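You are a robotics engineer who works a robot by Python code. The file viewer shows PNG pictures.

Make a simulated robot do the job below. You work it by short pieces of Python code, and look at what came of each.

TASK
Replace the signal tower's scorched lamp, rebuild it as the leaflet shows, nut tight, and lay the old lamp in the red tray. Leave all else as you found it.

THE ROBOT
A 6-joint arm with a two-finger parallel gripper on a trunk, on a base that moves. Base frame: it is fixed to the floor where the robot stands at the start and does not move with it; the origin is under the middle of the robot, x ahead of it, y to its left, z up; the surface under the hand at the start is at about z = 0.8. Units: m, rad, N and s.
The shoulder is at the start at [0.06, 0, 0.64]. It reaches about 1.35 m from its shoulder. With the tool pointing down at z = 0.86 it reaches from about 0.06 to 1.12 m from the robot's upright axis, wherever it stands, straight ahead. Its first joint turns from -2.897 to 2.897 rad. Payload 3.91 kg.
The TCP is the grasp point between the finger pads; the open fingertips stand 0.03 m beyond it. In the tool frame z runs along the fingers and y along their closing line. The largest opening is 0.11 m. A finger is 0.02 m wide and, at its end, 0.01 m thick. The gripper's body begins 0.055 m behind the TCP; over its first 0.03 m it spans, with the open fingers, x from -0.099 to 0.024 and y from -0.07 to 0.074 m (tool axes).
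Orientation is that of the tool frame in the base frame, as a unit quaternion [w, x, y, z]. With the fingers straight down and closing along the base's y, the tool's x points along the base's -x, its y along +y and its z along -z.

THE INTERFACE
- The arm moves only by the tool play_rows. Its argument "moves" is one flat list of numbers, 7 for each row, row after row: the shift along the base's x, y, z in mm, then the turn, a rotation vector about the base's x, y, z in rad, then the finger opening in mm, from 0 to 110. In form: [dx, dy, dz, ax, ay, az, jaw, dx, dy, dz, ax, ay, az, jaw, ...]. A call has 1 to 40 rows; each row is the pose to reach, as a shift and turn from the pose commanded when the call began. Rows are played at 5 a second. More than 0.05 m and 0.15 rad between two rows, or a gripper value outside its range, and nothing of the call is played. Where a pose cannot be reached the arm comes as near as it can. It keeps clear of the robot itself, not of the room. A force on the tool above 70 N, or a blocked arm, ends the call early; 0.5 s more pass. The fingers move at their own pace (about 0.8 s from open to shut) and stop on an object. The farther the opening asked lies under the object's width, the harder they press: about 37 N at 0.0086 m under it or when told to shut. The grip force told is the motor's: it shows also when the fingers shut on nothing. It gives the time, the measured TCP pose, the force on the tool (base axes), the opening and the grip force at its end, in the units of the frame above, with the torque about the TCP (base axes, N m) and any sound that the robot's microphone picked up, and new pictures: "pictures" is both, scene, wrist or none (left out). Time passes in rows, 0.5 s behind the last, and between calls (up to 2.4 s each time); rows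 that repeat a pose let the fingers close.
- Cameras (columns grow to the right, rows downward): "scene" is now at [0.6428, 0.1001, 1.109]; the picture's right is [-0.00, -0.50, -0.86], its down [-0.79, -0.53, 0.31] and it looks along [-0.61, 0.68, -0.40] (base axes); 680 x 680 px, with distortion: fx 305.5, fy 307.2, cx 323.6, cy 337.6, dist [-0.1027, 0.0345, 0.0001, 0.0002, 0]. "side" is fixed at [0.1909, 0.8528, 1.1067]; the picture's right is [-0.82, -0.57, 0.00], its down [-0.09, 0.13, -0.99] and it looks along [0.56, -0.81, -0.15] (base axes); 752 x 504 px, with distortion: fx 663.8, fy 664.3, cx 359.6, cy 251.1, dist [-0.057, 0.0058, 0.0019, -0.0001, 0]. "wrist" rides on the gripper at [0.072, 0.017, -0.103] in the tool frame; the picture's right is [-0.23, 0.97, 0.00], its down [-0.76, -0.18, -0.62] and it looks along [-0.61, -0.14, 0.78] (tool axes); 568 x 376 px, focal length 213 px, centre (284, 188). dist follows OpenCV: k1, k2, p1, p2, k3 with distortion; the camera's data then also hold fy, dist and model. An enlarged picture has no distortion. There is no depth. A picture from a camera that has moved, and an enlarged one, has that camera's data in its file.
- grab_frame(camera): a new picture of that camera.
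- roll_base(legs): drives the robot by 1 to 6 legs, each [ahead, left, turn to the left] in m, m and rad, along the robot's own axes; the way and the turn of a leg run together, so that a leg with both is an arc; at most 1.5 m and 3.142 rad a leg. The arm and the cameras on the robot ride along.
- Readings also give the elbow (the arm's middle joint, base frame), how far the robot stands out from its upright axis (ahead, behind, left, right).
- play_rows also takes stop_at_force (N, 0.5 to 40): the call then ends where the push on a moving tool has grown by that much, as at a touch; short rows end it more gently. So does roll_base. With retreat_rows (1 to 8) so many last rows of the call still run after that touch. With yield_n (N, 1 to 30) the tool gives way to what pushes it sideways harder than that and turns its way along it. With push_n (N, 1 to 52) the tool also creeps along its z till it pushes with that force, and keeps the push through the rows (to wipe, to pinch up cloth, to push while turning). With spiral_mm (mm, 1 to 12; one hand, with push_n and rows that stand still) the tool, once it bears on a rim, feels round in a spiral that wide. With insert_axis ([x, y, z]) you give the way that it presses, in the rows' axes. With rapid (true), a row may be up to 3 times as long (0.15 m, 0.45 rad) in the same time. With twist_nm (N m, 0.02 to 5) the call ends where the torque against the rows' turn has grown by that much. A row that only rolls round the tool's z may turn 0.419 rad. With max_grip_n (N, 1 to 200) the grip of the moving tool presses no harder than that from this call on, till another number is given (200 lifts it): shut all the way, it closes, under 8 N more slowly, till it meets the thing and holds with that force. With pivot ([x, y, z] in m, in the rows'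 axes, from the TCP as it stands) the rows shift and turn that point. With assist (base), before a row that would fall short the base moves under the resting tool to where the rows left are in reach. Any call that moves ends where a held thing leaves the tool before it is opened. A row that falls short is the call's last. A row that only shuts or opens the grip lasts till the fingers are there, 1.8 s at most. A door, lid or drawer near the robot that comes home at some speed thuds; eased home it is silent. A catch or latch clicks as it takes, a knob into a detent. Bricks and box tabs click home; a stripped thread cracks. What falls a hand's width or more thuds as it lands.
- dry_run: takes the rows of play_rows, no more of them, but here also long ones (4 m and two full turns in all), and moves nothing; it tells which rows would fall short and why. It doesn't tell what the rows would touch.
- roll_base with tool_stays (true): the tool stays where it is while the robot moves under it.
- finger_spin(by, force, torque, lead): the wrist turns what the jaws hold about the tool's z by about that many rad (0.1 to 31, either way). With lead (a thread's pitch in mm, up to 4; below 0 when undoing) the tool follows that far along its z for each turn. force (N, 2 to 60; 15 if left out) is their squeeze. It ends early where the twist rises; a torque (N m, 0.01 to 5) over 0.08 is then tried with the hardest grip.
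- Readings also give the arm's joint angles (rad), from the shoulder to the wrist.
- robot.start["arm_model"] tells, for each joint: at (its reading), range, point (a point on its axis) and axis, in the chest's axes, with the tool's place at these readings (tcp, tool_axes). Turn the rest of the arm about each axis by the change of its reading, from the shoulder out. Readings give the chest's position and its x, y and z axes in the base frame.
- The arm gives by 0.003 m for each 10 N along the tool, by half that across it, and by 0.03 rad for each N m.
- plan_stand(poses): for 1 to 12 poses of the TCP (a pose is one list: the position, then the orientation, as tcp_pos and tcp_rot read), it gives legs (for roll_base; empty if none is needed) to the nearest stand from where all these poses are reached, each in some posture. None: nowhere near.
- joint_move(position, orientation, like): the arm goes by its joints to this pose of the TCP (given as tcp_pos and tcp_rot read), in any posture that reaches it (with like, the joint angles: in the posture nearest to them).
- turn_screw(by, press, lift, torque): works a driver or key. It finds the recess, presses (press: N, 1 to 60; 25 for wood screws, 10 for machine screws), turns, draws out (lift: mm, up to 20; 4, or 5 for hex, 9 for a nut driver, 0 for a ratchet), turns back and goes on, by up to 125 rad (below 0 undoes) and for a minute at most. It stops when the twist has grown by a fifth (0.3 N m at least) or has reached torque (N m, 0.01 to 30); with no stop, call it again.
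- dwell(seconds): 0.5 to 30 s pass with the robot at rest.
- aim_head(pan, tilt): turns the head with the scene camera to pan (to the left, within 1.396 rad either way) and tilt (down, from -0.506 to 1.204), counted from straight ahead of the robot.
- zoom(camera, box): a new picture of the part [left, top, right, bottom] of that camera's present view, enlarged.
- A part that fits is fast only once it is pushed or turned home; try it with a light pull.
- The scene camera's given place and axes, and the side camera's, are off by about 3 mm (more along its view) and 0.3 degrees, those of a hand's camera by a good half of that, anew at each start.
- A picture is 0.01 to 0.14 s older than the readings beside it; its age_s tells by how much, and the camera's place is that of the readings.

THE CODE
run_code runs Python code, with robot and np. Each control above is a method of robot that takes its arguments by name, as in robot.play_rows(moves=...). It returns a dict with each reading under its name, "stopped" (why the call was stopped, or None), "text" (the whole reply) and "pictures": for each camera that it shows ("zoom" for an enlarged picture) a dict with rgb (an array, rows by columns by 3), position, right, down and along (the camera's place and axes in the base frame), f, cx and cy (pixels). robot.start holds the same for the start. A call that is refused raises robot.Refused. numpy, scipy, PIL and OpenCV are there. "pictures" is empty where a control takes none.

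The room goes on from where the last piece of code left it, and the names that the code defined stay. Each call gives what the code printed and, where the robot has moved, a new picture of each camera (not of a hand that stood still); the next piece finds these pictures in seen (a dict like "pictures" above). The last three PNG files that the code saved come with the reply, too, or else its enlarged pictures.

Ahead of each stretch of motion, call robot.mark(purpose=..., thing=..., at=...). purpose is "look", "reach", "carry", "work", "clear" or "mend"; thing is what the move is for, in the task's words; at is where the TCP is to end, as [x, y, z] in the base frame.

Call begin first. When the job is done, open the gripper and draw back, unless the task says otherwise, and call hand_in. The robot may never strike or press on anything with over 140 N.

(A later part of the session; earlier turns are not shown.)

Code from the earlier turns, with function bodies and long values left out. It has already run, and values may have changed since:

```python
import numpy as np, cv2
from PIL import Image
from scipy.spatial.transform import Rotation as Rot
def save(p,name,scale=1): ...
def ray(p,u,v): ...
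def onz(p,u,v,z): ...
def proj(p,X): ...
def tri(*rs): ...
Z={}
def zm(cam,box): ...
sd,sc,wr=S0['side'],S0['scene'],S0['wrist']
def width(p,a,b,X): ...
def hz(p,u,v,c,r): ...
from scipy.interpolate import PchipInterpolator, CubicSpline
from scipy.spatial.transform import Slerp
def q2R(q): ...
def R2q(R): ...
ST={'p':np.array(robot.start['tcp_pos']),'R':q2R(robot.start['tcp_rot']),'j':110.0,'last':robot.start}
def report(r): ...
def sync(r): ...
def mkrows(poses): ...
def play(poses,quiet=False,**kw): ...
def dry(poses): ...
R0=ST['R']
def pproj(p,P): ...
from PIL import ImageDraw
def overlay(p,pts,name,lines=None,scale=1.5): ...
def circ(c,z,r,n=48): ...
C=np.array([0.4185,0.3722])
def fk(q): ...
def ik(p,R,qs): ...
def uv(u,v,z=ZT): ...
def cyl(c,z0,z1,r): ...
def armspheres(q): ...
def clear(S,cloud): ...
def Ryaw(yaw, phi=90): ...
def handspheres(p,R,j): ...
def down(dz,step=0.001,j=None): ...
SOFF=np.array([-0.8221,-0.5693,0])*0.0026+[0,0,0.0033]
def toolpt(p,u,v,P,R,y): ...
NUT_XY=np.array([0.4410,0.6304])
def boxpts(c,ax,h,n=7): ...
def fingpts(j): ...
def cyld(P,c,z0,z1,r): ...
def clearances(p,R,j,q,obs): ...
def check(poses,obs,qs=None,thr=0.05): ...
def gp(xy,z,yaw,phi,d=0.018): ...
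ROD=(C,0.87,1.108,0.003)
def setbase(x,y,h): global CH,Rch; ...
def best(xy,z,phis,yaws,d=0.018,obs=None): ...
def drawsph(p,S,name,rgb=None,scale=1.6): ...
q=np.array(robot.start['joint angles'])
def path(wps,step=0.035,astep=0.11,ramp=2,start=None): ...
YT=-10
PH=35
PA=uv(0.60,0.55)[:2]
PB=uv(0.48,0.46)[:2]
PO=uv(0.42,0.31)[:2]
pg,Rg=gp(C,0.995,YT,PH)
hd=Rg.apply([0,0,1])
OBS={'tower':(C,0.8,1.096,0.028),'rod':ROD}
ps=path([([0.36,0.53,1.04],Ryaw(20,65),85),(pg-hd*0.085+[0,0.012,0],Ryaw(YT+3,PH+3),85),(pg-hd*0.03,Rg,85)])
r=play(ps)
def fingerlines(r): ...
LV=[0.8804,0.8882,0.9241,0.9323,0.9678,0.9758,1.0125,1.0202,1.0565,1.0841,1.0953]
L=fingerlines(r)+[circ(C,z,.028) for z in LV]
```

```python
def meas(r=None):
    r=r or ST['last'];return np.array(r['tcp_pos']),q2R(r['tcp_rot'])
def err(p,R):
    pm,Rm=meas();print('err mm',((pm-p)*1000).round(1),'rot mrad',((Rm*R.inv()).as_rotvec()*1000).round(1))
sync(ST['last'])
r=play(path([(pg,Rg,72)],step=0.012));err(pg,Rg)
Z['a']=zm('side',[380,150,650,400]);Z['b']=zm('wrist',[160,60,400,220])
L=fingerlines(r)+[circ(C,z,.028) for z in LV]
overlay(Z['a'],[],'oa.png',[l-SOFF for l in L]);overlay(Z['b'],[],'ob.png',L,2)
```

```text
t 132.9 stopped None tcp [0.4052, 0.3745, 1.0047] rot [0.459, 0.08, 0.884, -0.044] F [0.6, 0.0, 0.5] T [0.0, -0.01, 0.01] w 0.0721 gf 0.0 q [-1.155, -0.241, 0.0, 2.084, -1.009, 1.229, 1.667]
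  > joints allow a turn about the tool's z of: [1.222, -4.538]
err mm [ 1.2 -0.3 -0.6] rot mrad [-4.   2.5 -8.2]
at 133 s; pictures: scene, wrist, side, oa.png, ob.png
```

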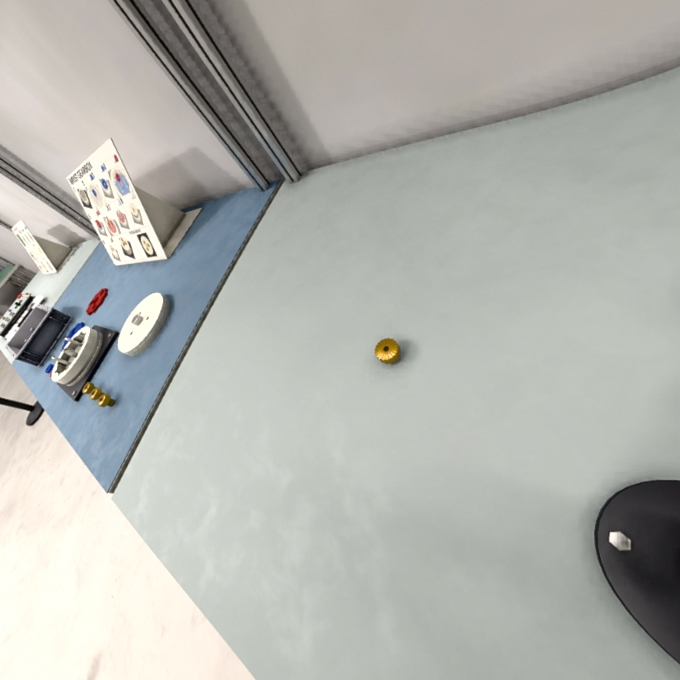

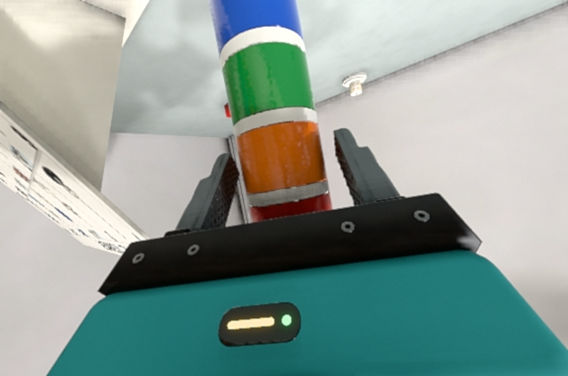

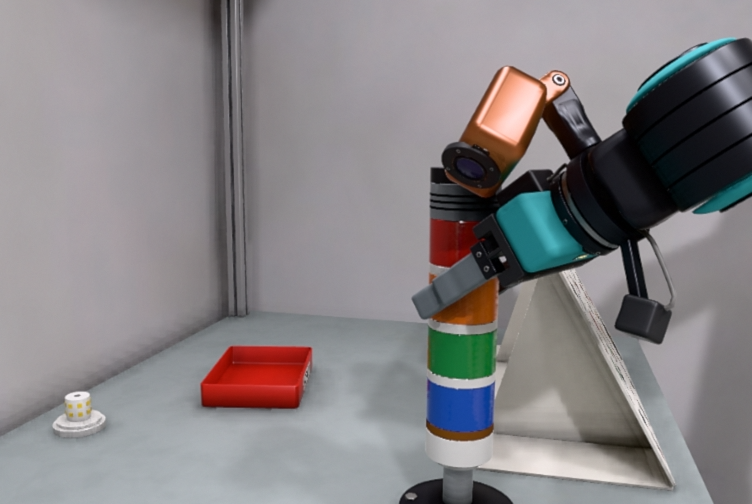

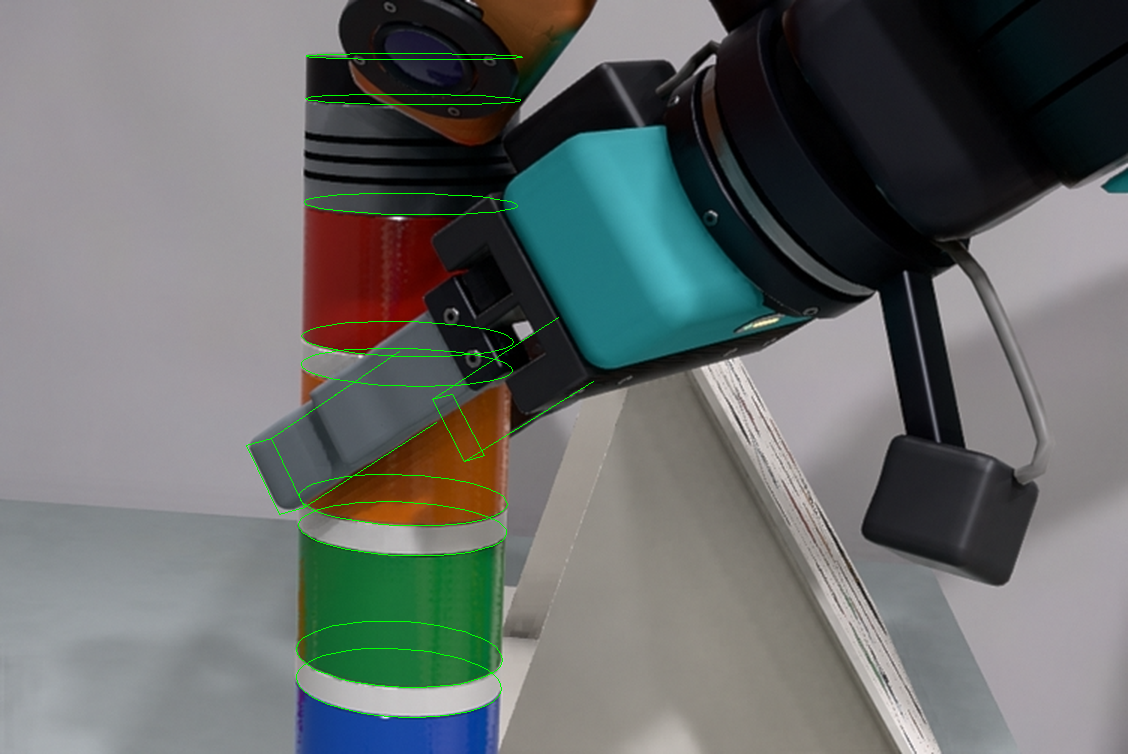

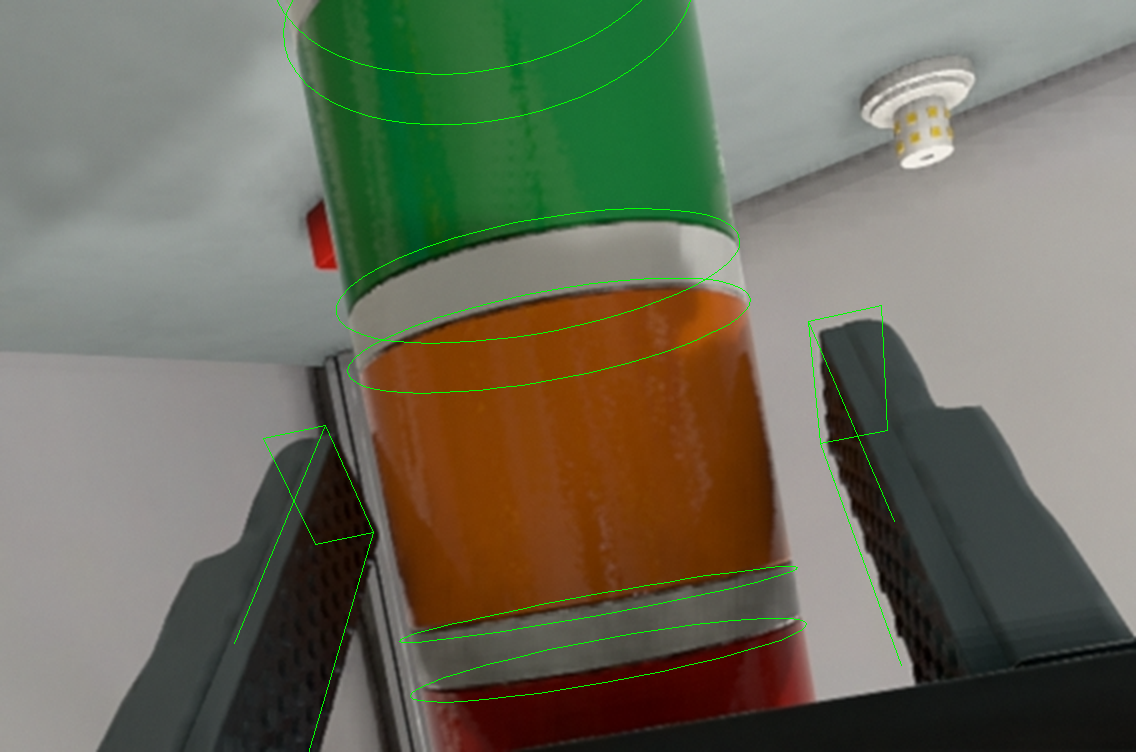

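```python
robot.mark(purpose='carry',thing='orange lens with the parts above it',at=gp(PA,0.82,20,PH)[0].tolist())
r=play([(ST['p'],ST['R'],0)],max_grip_n=20);err(pg,Rg)
GA=dict(zip(('p','R'),meas()))
ps=path([(ST['p']+[0,0,0.012],None,0)],step=0.003,ramp=1)
r=play(ps,stop_at_force=8);err(pg+[0,0,.012],Rg)
Z['a']=zm('side',[380,150,650,400]);Z['b']=zm('wrist',[160,60,400,220])
```

```text
t 134.2 stopped None tcp [0.4053, 0.3748, 1.0049] rot [0.46, 0.079, 0.884, -0.042] F [0.6, -0.1, -0.4] T [0.0, -0.01, -0.02] w 0.0549 gf 17.0 q [-1.155, -0.241, 0.0, 2.084, -1.011, 1.227, 1.669]
  > mean force: [0.31, -0.09, 0.83]
  > joints allow a turn about the tool's z of: [1.222, -4.538]
err mm [ 1.3  0.  -0.4] rot mrad [-1.5  0.5 -4.5]
t 135.8 stopped None tcp [0.405, 0.3753, 1.0157] rot [0.459, 0.079, 0.884, -0.043] F [0.3, 0.1, -1.0] T [-0.03, 0.05, -0.03] w 0.0549 gf 17.5 q [-1.155, -0.246, 0.0, 2.066, -1.002, 1.239, 1.646]
  > joints allow a turn about the tool's z of: [1.222, -4.538]
err mm [ 1.   0.5 -1.6] rot mrad [-3.1  2.4 -5.5]
at 136 s; pictures: scene, wrist, side, 081_zoom.png, 082_zoom.png
```

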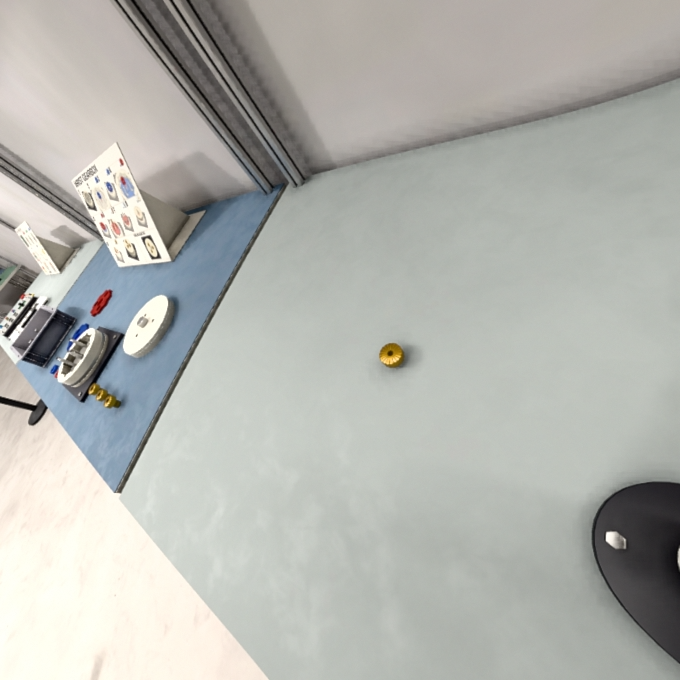

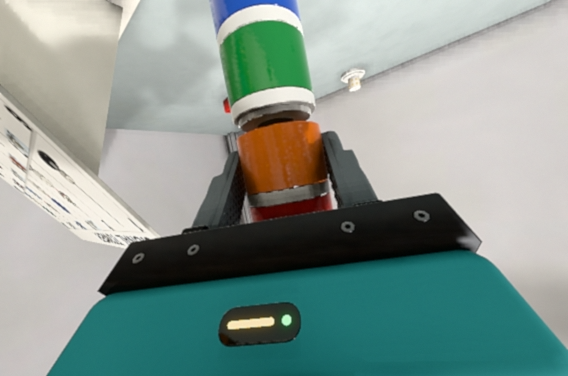

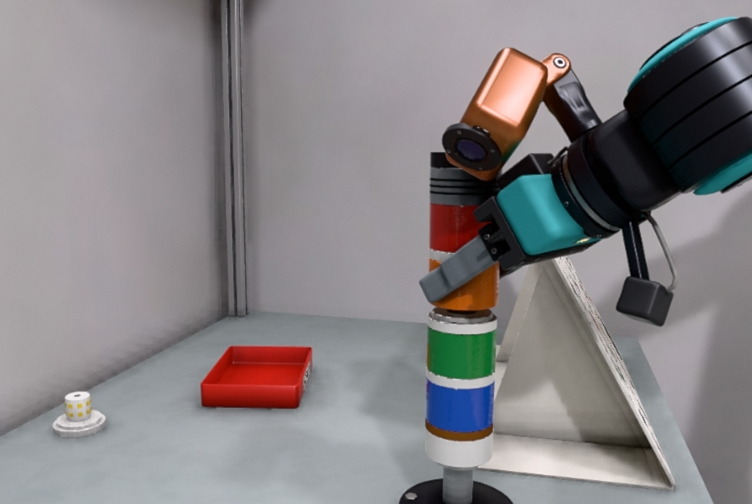

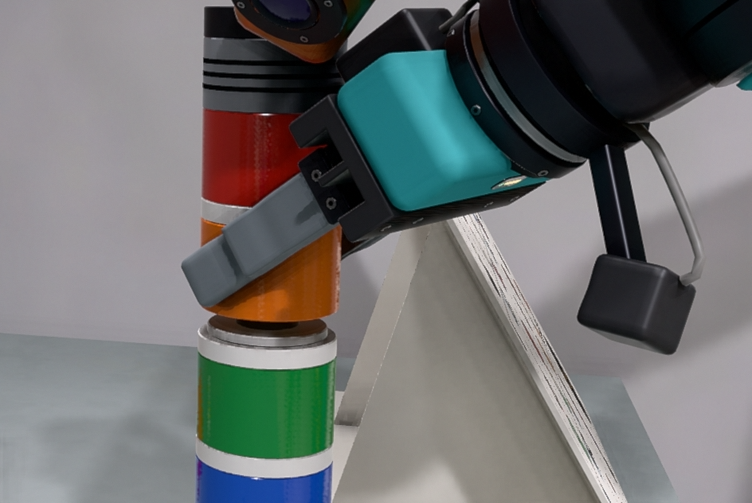

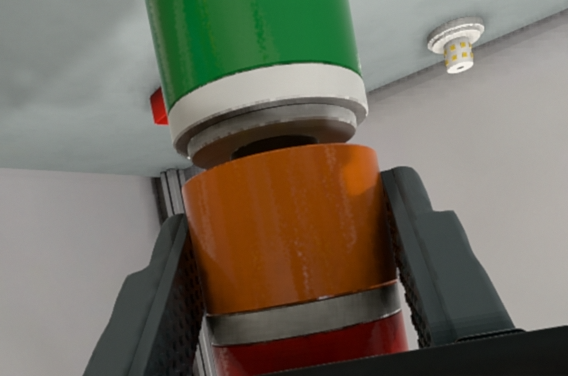

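```python
ps=path([(ST['p']+[0,0,0.136],None,0)],step=0.012,ramp=3)
check(ps,{'rod':ROD})
r=play(ps);err(pg+[0,0,.148],Rg)
TOPA=dict(zip(('p','R'),meas()))
Z['a']=zm('side',[370,0,600,220]);Z['b']=zm('wrist',[160,60,400,220]);Z['A_top_w']=Z['b'];Z['A_top_s']=Z['a']
Z['c']=zm('side',[400,260,530,347])
```

```text
rows 15 ikerr 0.0000 {'hand-rod': (0.039, 2), 'fing-rod': (-0.003, 0)} qend [-1.15 -0.26  0.    1.83 -0.95  1.37  1.43] min|q5| 1.23 max dq 0.02
t 139.3 stopped None tcp [0.4052, 0.3747, 1.1529] rot [0.459, 0.079, 0.884, -0.043] F [0.0, -0.3, -1.7] T [0.05, 0.0, 0.01] w 0.0549 gf 17.3 q [-1.157, -0.255, 0.0, 1.826, -0.948, 1.381, 1.433]
  > joints allow a turn about the tool's z of: [1.571, -4.363]
err mm [ 1.2 -0.1 -0.4] rot mrad [-3.1  2.4 -5.5]
at 139 s; pictures: scene, wrist, side, 085_zoom.png, 086_zoom.png, 087_zoom.png
```

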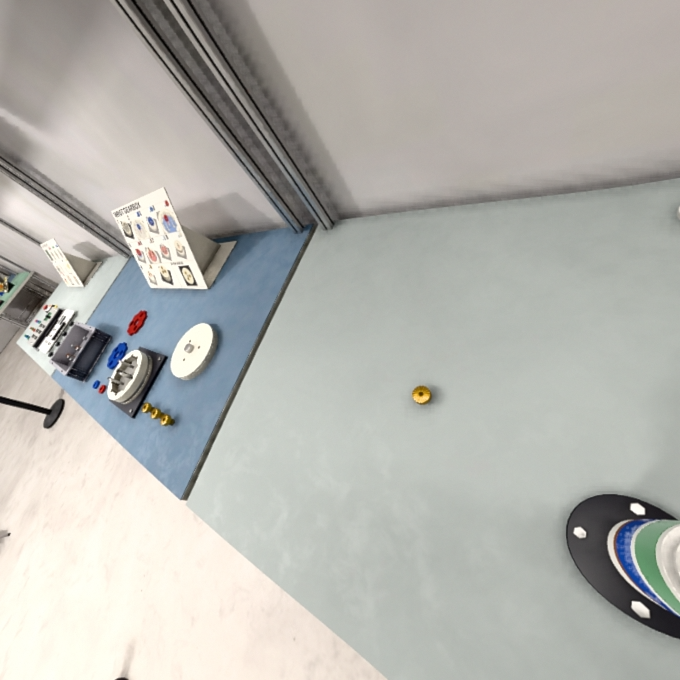

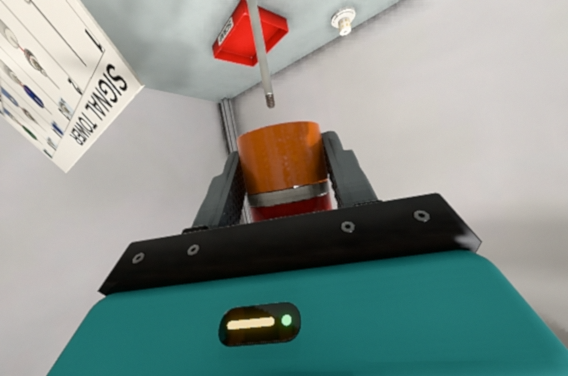

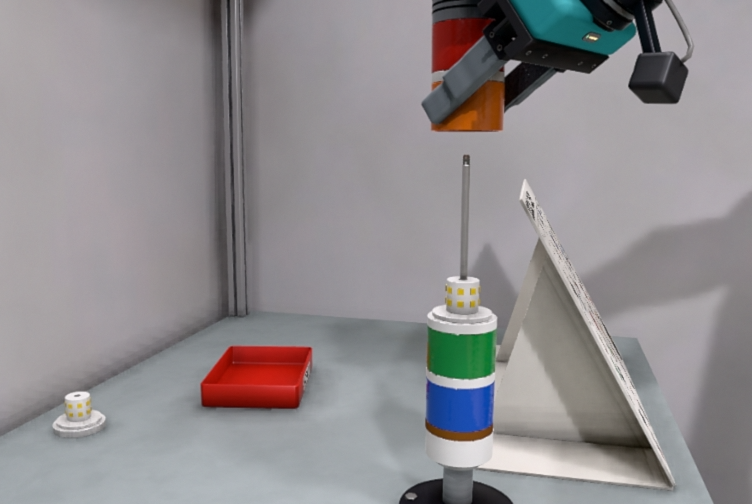

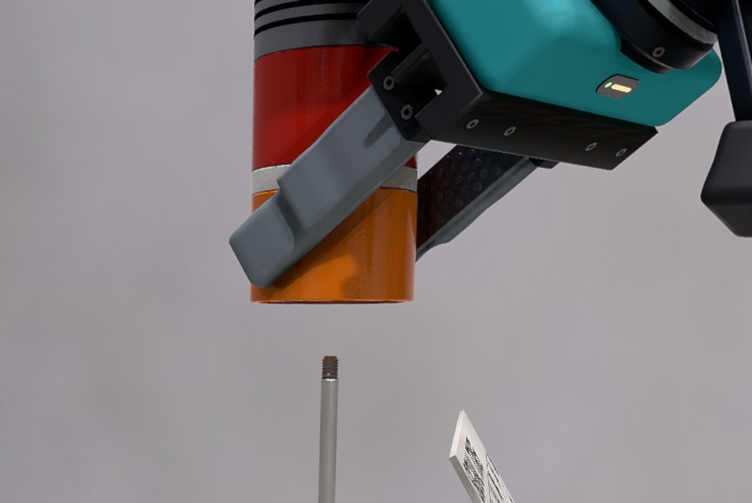

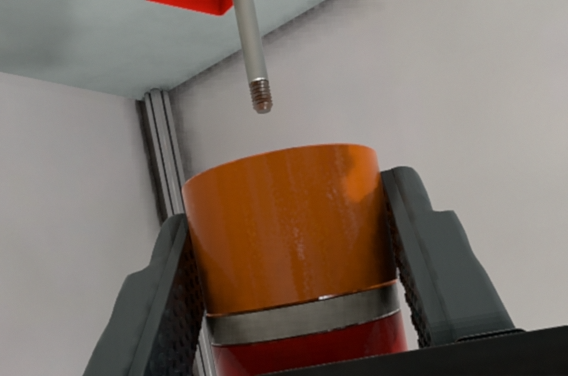

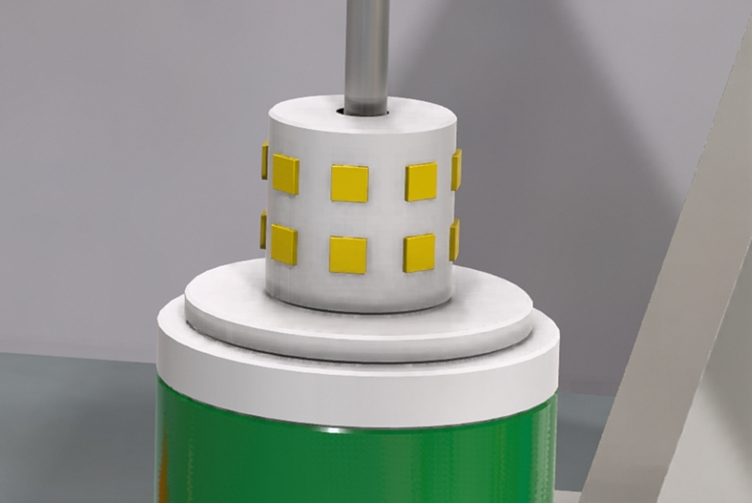

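```python
YP=10
def yawed(R,deg): return Rot.from_euler('z',deg,degrees=True)*R
RA=yawed(ST['R'],YP-YT)
pa=gp(PA,0.8192,YP,PH)[0];print(pa)
p=ST['p']
ps=path([(p+[-0.004,0.09,0.0],yawed(ST['R'],5),0),([pa[0]+0.003,pa[1]-0.05,1.01],yawed(ST['R'],16),0),([pa[0],pa[1],0.89],RA,0),(pa+[0,0,0.008],RA,0)],step=0.024,ramp=5)
NUTO=(NUT_XY,0.8,0.818,0.013)
check(ps,{'rod':ROD,'low':(C,0.8,1.0,.028),'nut':NUTO});dry(ps)
r=play(ps);err(ST['p'],ST['R'])
Z['b']=zm('wrist',[160,60,400,220])
```

```text
[0.37037234 0.71462669 0.82952438]
rows 28 ikerr 0.0000 {'hand-table': (0.02, 27), 'fing-table': (0.012, 27), 'fing-rod': (0.02, 1)} qend [-1.36  0.28  0.    1.83 -1.16  0.98  1.86] min|q5| 0.98 max dq 0.03
every row is in reach
t 145.2 stopped None tcp [0.3706, 0.7156, 0.8379] rot [0.46, -0.077, 0.884, 0.038] F [-0.1, 0.0, -1.9] T [0.0, 0.01, -0.01] w 0.0549 gf 17.4 q [-1.363, 0.274, 0.0, 1.833, -1.154, 0.984, 1.859]
  > joints allow a turn about the tool's z of: [1.047, -4.887]
err mm [0.2 1.  0.4] rot mrad [-3.7 -0.  -2.7]
at 145 s; pictures: scene, wrist, side, 091_zoom.png
```

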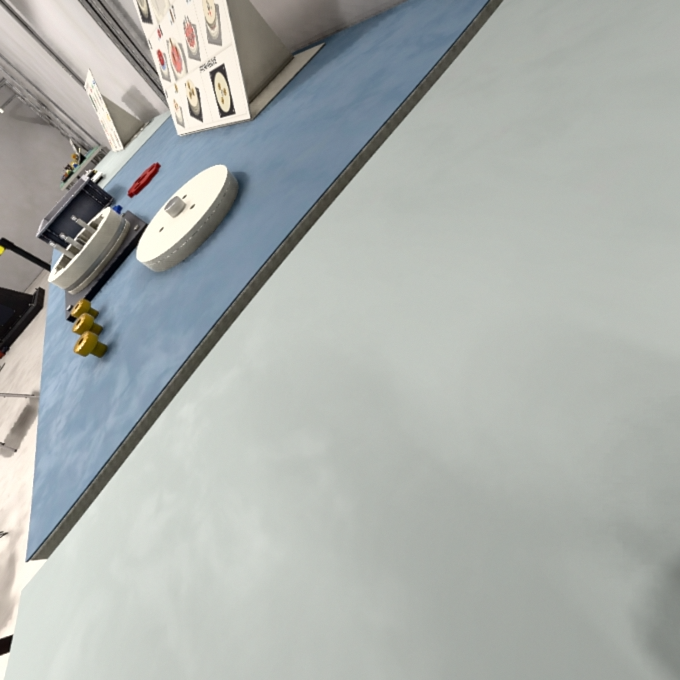

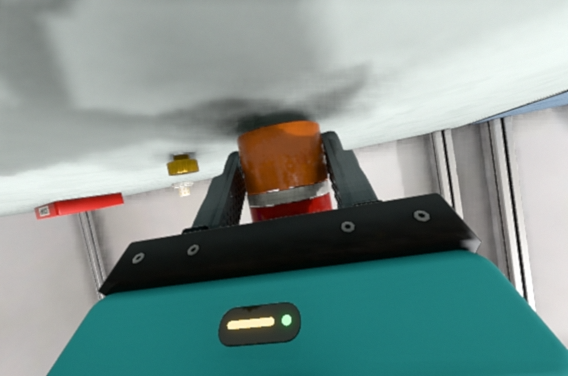

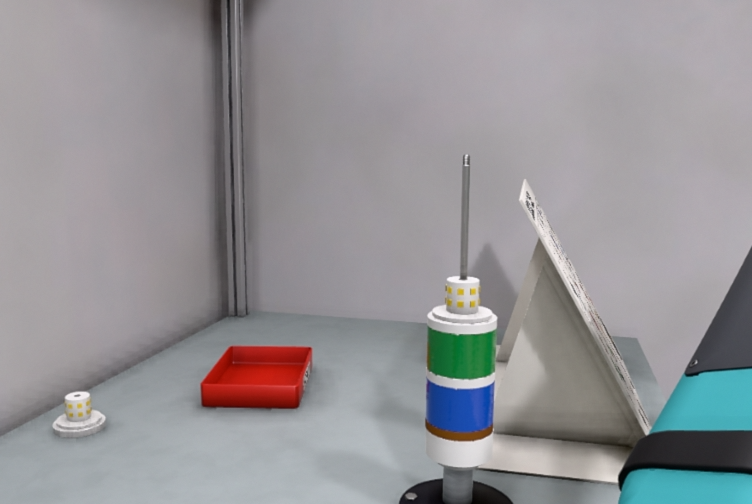

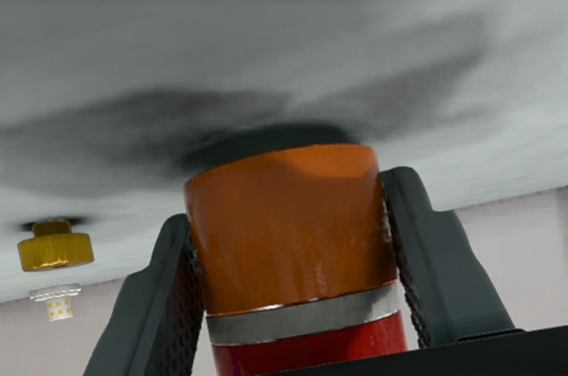

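```python
r=play(down(0.013),stop_at_force=3)
Z['b']=zm('wrist',[160,60,400,220])
```

```text
t 147.9 stopped stopped in row 11: the force on the tool changed by as much as was asked; the commanded pose now lies on the row's line, as far along as the tool got tcp [0.3718, 0.7168, 0.8296] rot [0.46, -0.078, 0.884, 0.039] F [0.3, 0.1, -1.2] T [0.0, 0.0, 0.0] w 0.0549 gf 17.4 q [-1.363, 0.281, 0.0, 1.84, -1.162, 0.977, 1.873]
  > joints allow a turn about the tool's z of: [1.047, -4.887]
  > stopped in row 11: the force on the tool changed by as much as was asked; the commanded pose now lies on the row's line, as far along as the tool got
at 148 s; pictures: scene, wrist, side, 094_zoom.png
```

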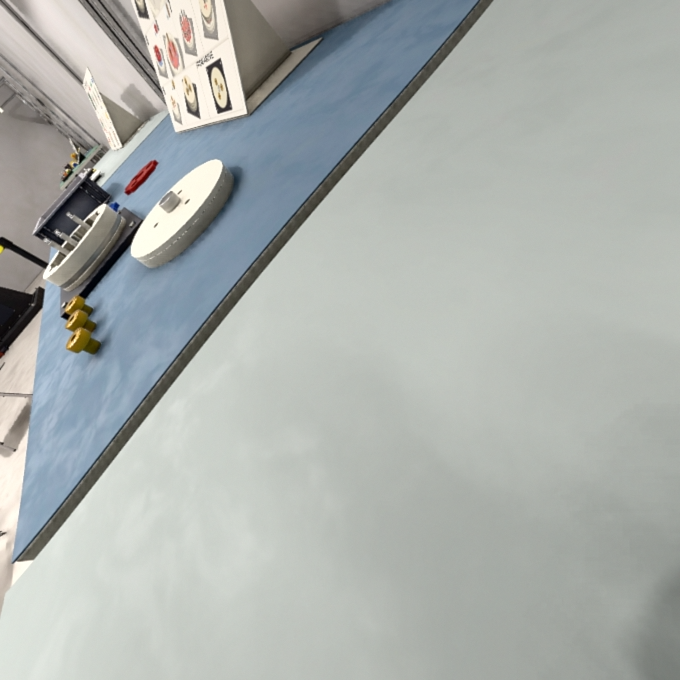

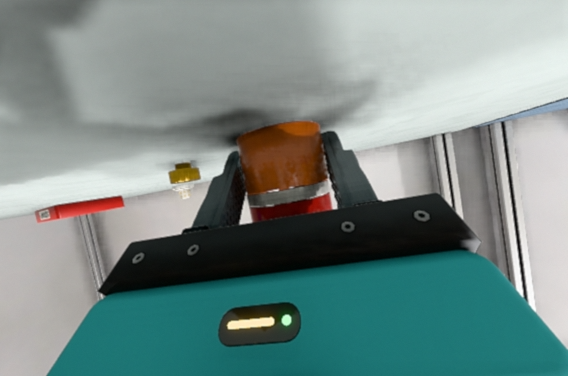

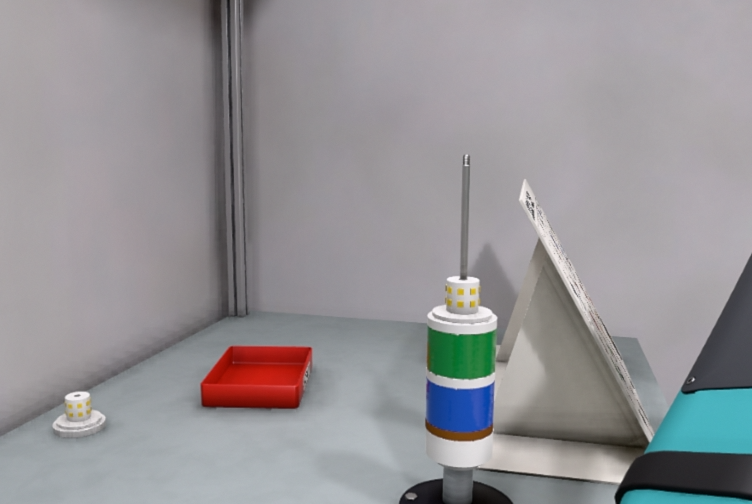

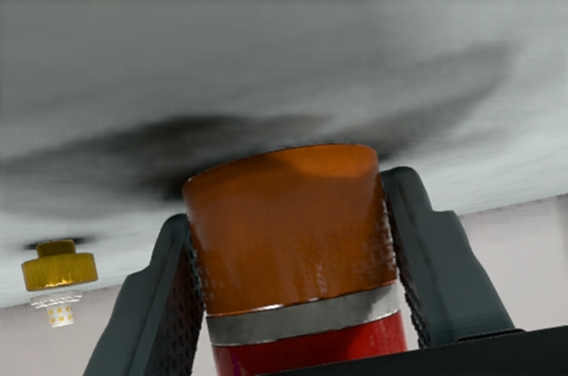

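```python
SA=dict(zip(('p','R'),meas()));SA['c']=(SA['p']+SA['R'].apply([0,0,0.0168]))[:2];print(SA['c'])
robot.mark(purpose='clear',thing='upper stack',at=(ST['p']-ST['R'].apply([0,0,0.08])).tolist())
r=play([(ST['p'],ST['R'],82)],quiet=True)
Z['A_rel']=zm('wrist',[160,60,400,220])
AO=(SA['c'],0.8,0.92,0.028)
pgB,Rg=gp(C,0.9074,YT,PH)
ha=ST['R'].apply([0,0,1]);p=ST['p']
ps=path([(p-ha*0.05,None,85),(p-ha*0.09+[0,-0.03,0.005],None,85),(pgB-hd*0.095+[-0.01,0.05,0],Ryaw(YT+4,PH),85),(pgB-hd*0.06,Rg,85),(pgB-hd*0.03,Rg,82)],step=0.032)
check(ps,{'rod':ROD,'low':(C,0.8,1.004,.028),'nut':NUTO,'A':AO})
r1=play(ps[:4],quiet=True) if False else None
```

```text
[0.38535193 0.7191624 ]
rows 17 ikerr 0.0000 {'hand-table': (0.018, 0), 'fing-table': (0.01, 0), 'hand-rod': (0.045, 16), 'fing-rod': (0.039, 16), 'hand-low': (0.038, 16), 'fing-low': (0.014, 16), 'fing-nut': (0.044, 0), 'hand-A': (0.021, 0), 'fing-A': (0.012, 0)} qend [-1.21 -0.22  0.    2.2  -1.05  1.19  1.82] min|q5| 0.99 max dq 0.06
at 149 s; pictures: scene, wrist, side, 097_zoom.png
```

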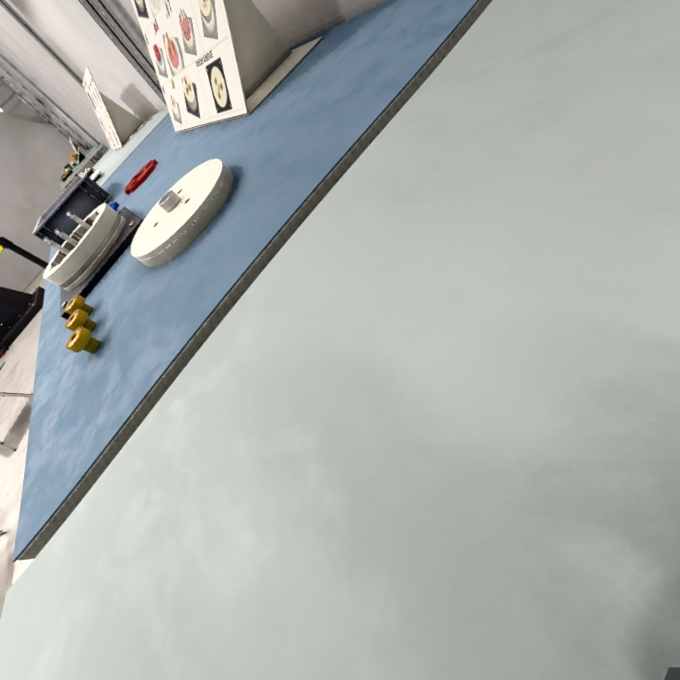

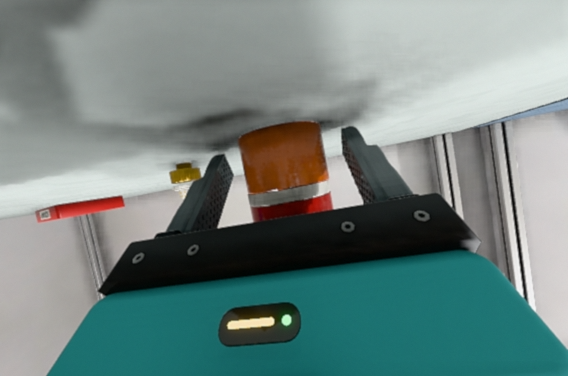

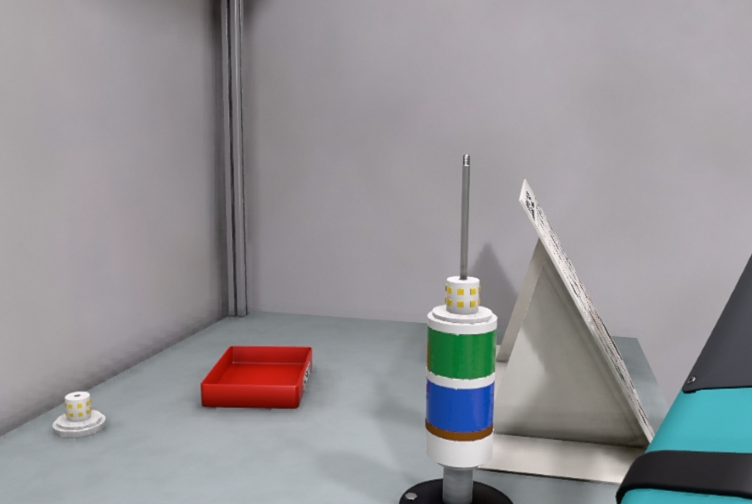

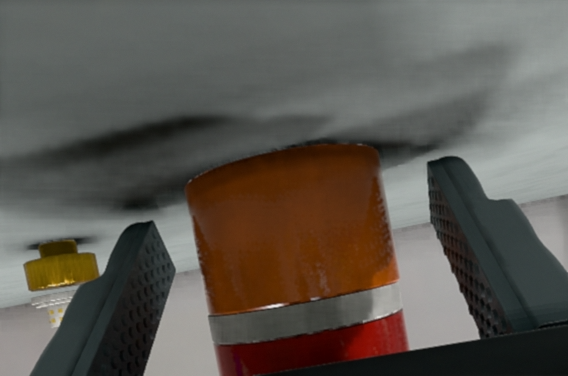

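```python
ps=path([(p-ha*0.06,None,88),(p-ha*0.095+[0,-0.03,0.005],None,88),(pgB-hd*0.10+[-0.01,0.045,0],Ryaw(YT+4,PH),88),(pgB-hd*0.065,Rg,88),(pgB-hd*0.03,Rg,82)],step=0.032)
check(ps,{'rod':ROD,'low':(C,0.8,1.004,.028),'nut':NUTO,'A':AO})
robot.mark(purpose='reach',thing='blue lens with the parts above it',at=pgB.tolist())
r=play(ps);err(ST['p'],ST['R']);sync(r)
pm,Rm=meas()
assert np.linalg.norm(pm-(pgB-hd*0.03))<0.005
r=play(path([(pgB,Rg,72)],step=0.012));err(pgB,Rg)
Z['a']=zm('side',[380,270,650,500]);Z['b']=zm('wrist',[160,60,400,220])
L=fingerlines(r)+[circ(C,z,.028) for z in LV[:6]]
overlay(Z['a'],[],'oa.png',[l-SOFF for l in L]);overlay(Z['b'],[],'ob.png',L,2)
```

```text
rows 17 ikerr 0.0000 {'hand-table': (0.018, 0), 'fing-table': (0.01, 0), 'hand-rod': (0.045, 16), 'fing-rod': (0.039, 16), 'hand-low': (0.038, 16), 'fing-low': (0.014, 16), 'fing-nut': (0.044, 0), 'hand-A': (0.021, 0), 'fing-A': (0.012, 0)} qend [-1.21 -0.22  0.    2.2  -1.05  1.19  1.82] min|q5| 0.99 max dq 0.06
t 152.5 stopped None tcp [0.3777, 0.3766, 0.9345] rot [0.46, 0.078, 0.883, -0.041] F [0.2, -0.4, -0.8] T [-0.01, 0.03, 0.03] w 0.0814 gf 0.0 q [-1.213, -0.223, 0.0, 2.204, -1.047, 1.199, 1.824]
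  > joints allow a turn about the tool's z of: [1.047, -4.712]
err mm [-2.1 -2.4 -0.4] rot mrad [-0.8 -0.5 -2. ]
t 153.8 stopped None tcp [0.405, 0.3769, 0.9176] rot [0.462, 0.08, 0.883, -0.04] F [0.0, -1.1, 0.7] T [-0.04, -0.03, 0.03] w 0.0716 gf 0.1 q [-1.157, -0.199, 0.0, 2.215, -1.077, 1.134, 1.836]
  > joints allow a turn about the tool's z of: [1.047, -4.712]
err mm [ 1.   2.1 -0.1] rot mrad [ 2.5 -4.4 -4.5]
at 154 s; pictures: scene, wrist, side, oa.png, ob.png
```

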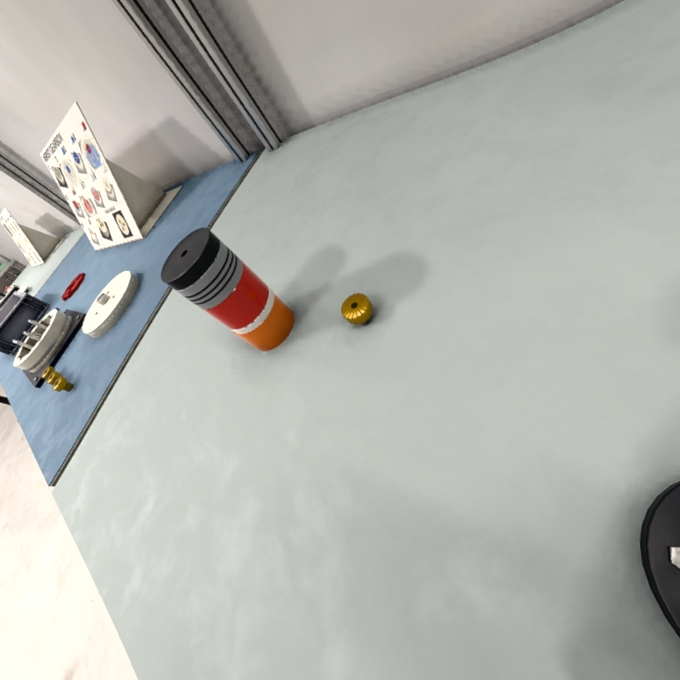

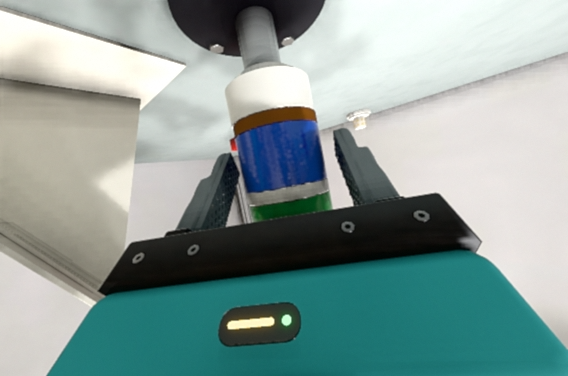

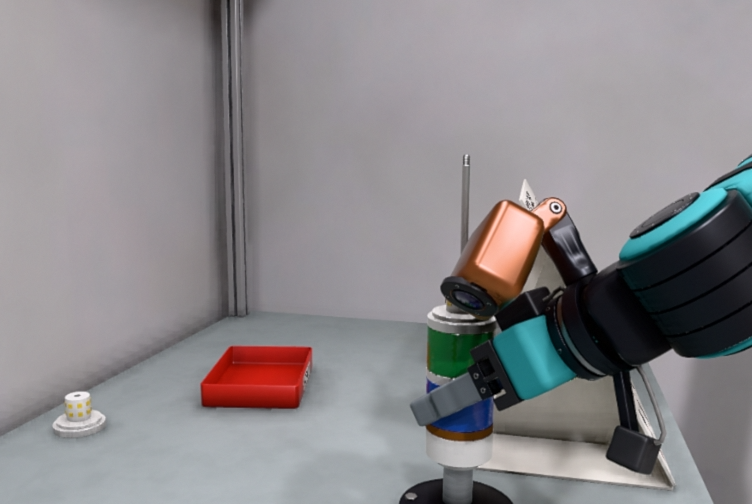

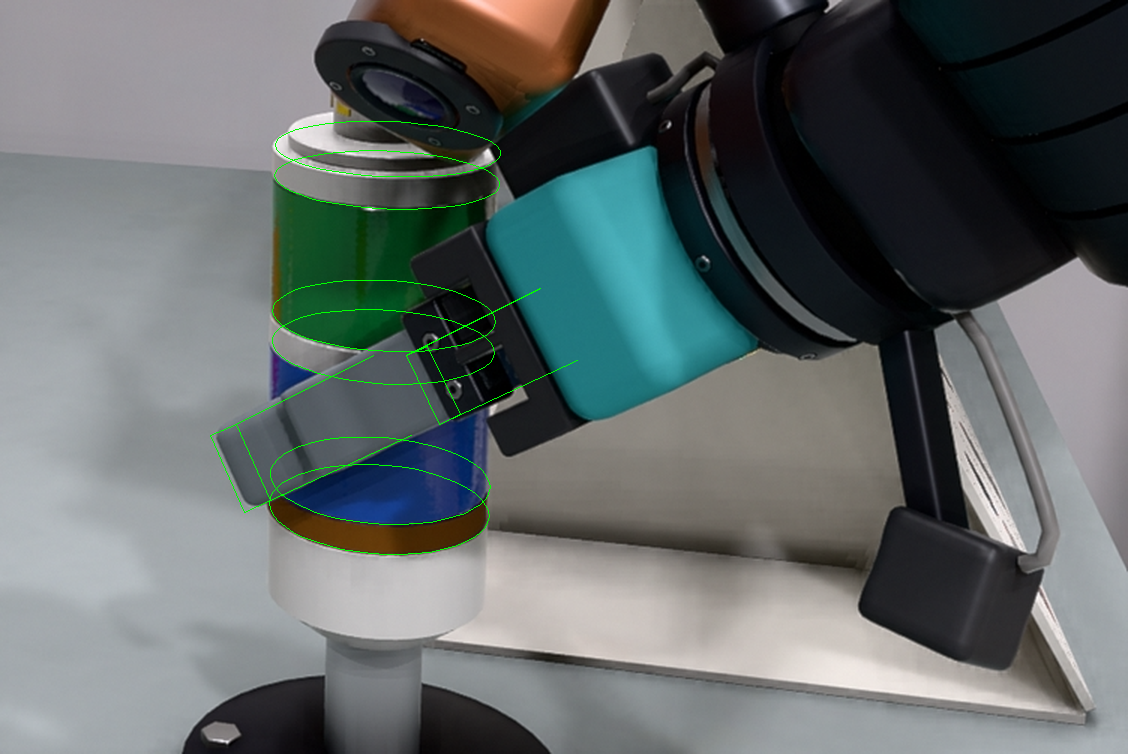

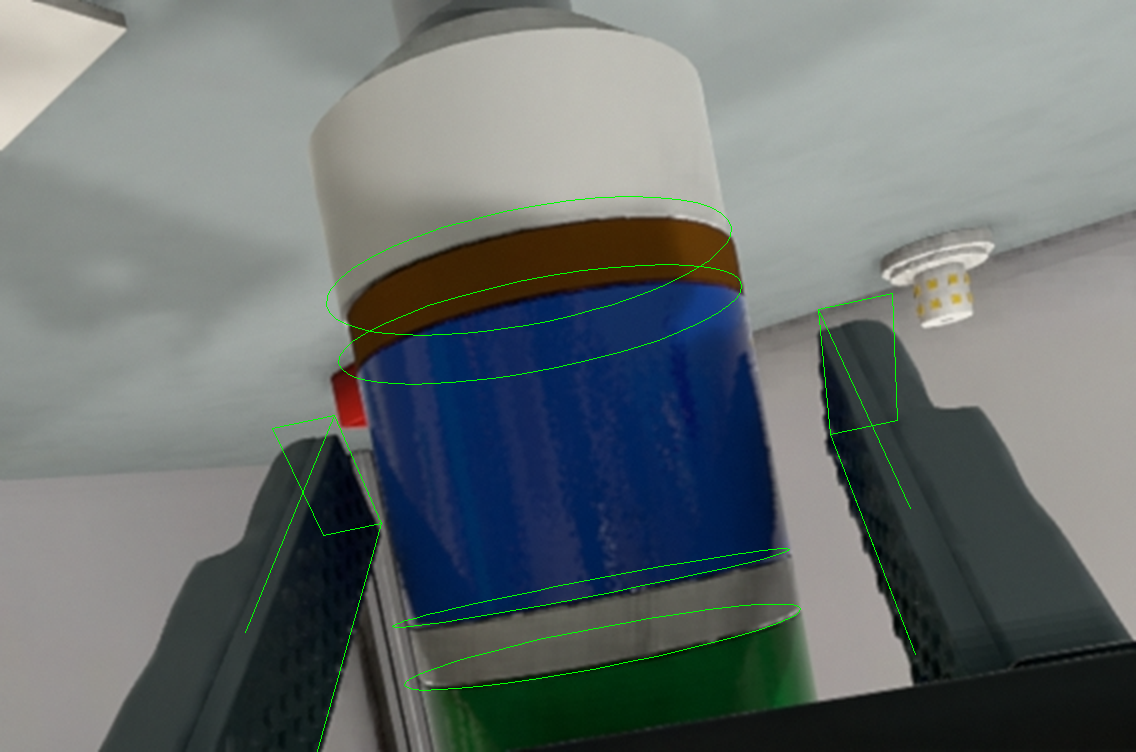

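```python
def camR(p):
    M=np.c_[p['right'],p['down'],p['along']];u,s,vt=np.linalg.svd(M);return Rot.from_matrix(u@vt)
WR=R0.inv()*camR(wr);WP=R0.inv().apply(wr['position']-np.array(robot.start['tcp_pos']))
def now():
    p=robot.grab_frame(camera='wrist')['pictures']['wrist'];R=camR(p)*WR.inv();return p['position']-R.apply(WP),R
def errn(p,R):
    pm,Rm=now();print('now',pm.round(4),'err mm',((pm-p)*1000).round(1),'rot mrad',((Rm*R.inv()).as_rotvec()*1000).round(1));return pm,Rm
errn(pgB,Rg)
robot.mark(purpose='carry',thing='blue lens with the parts above it',at=gp(PB,0.82,YP,PH)[0].tolist())
r=play([(ST['p'],ST['R'],0)],max_grip_n=20);err(pgB,Rg)
GB=dict(zip(('p','R'),errn(pgB,Rg)))
ps=path([(ST['p']+[0,0,0.012],None,0)],step=0.003,ramp=1)
r=play(ps,stop_at_force=8);err(pgB+[0,0,.012],Rg);errn(pgB+[0,0,.012],Rg)
Z['a']=zm('side',[380,270,650,500]);Z['b']=zm('wrist',[160,60,400,220])
```

```text
now [0.4062 0.3756 0.9187] err mm [2.2 0.8 1. ] rot mrad [ 2.6 -7.6 -2.7]
t 154.7 stopped None tcp [0.4057, 0.3755, 0.9174] rot [0.46, 0.08, 0.883, -0.041] F [-0.3, -2.0, -0.2] T [0.02, 0.04, 0.02] w 0.0552 gf 13.1 q [-1.155, -0.199, 0.0, 2.213, -1.075, 1.136, 1.831]
  > mean force: [-0.1, -0.54, 0.05]
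  > joints allow a turn about the tool's z of: [1.047, -4.712]
err mm [ 1.7  0.7 -0.3] rot mrad [ 1.1 -0.7 -5.6]
now [0.4061 0.3756 0.9191] err mm [2.1 0.8 1.3] rot mrad [ 1.2 -4.6 -2.8]
t 156.2 stopped None tcp [0.4066, 0.3749, 0.9296] rot [0.461, 0.079, 0.883, -0.041] F [-0.1, -0.3, -1.4] T [0.05, 0.03, 0.01] w 0.055 gf 17.8 q [-1.154, -0.206, 0.0, 2.197, -1.065, 1.147, 1.806]
  > joints allow a turn about the tool's z of: [1.047, -4.712]
err mm [ 2.6  0.1 -0.1] rot mrad [ 0.  -2.4 -3.7]
now [0.4066 0.3757 0.9303] err mm [2.6 0.9 0.5] rot mrad [ 0.3 -1.7 -4.4]
at 156 s; pictures: scene, wrist, side, 109_zoom.png, 110_zoom.png
```

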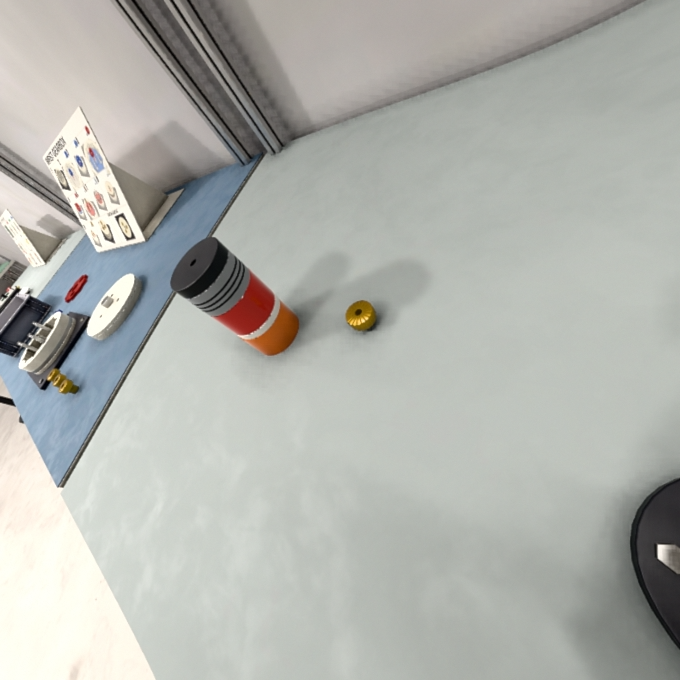

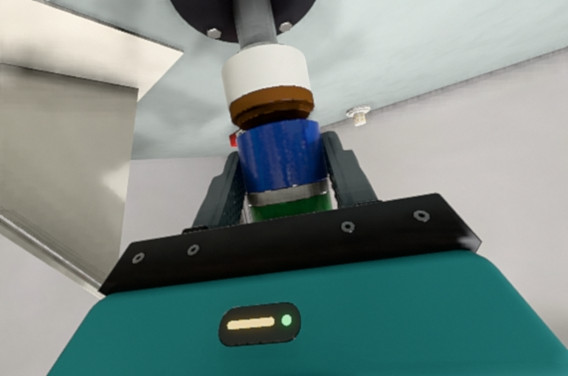

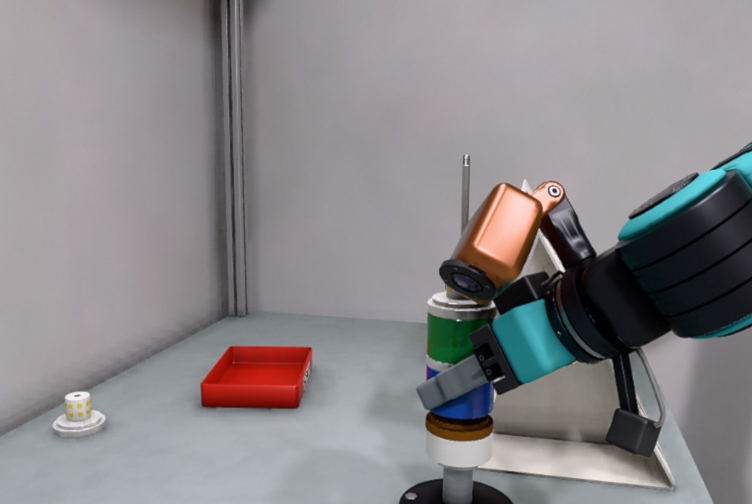

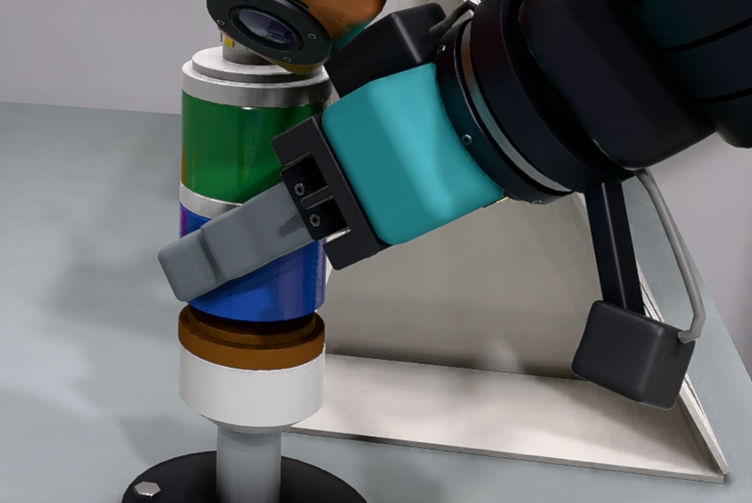

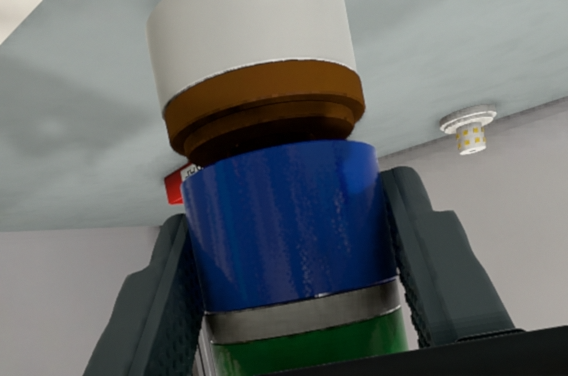

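```python
ps=path([(ST['p']+[-0.0005,0,0.223],None,0)],step=0.015,ramp=3)
r=play(ps);errn(pgB+[0,0,.235],Rg)
TOPB=dict(zip(('p','R'),meas()))
Z['a']=zm('side',[370,0,600,220]);Z['b']=zm('wrist',[160,60,400,220]);Z['B_top_w']=Z['b'];Z['B_top_s']=Z['a']
Z['c']=zm('side',[395,375,525,462])
```

```text
t 160.2 stopped None tcp [0.4047, 0.3767, 1.1525] rot [0.46, 0.078, 0.883, -0.04] F [-0.6, 0.5, -2.2] T [-0.02, 0.01, 0.02] w 0.055 gf 18.0 q [-1.157, -0.255, 0.0, 1.826, -0.948, 1.377, 1.435]
  > joints allow a turn about the tool's z of: [1.571, -4.363]
now [0.4054 0.3757 1.1525] err mm [ 1.5  0.9 -0.2] rot mrad [-1.1 -1.8 -3.8]
at 160 s; pictures: scene, wrist, side, 114_zoom.png, 115_zoom.png, 116_zoom.png
```

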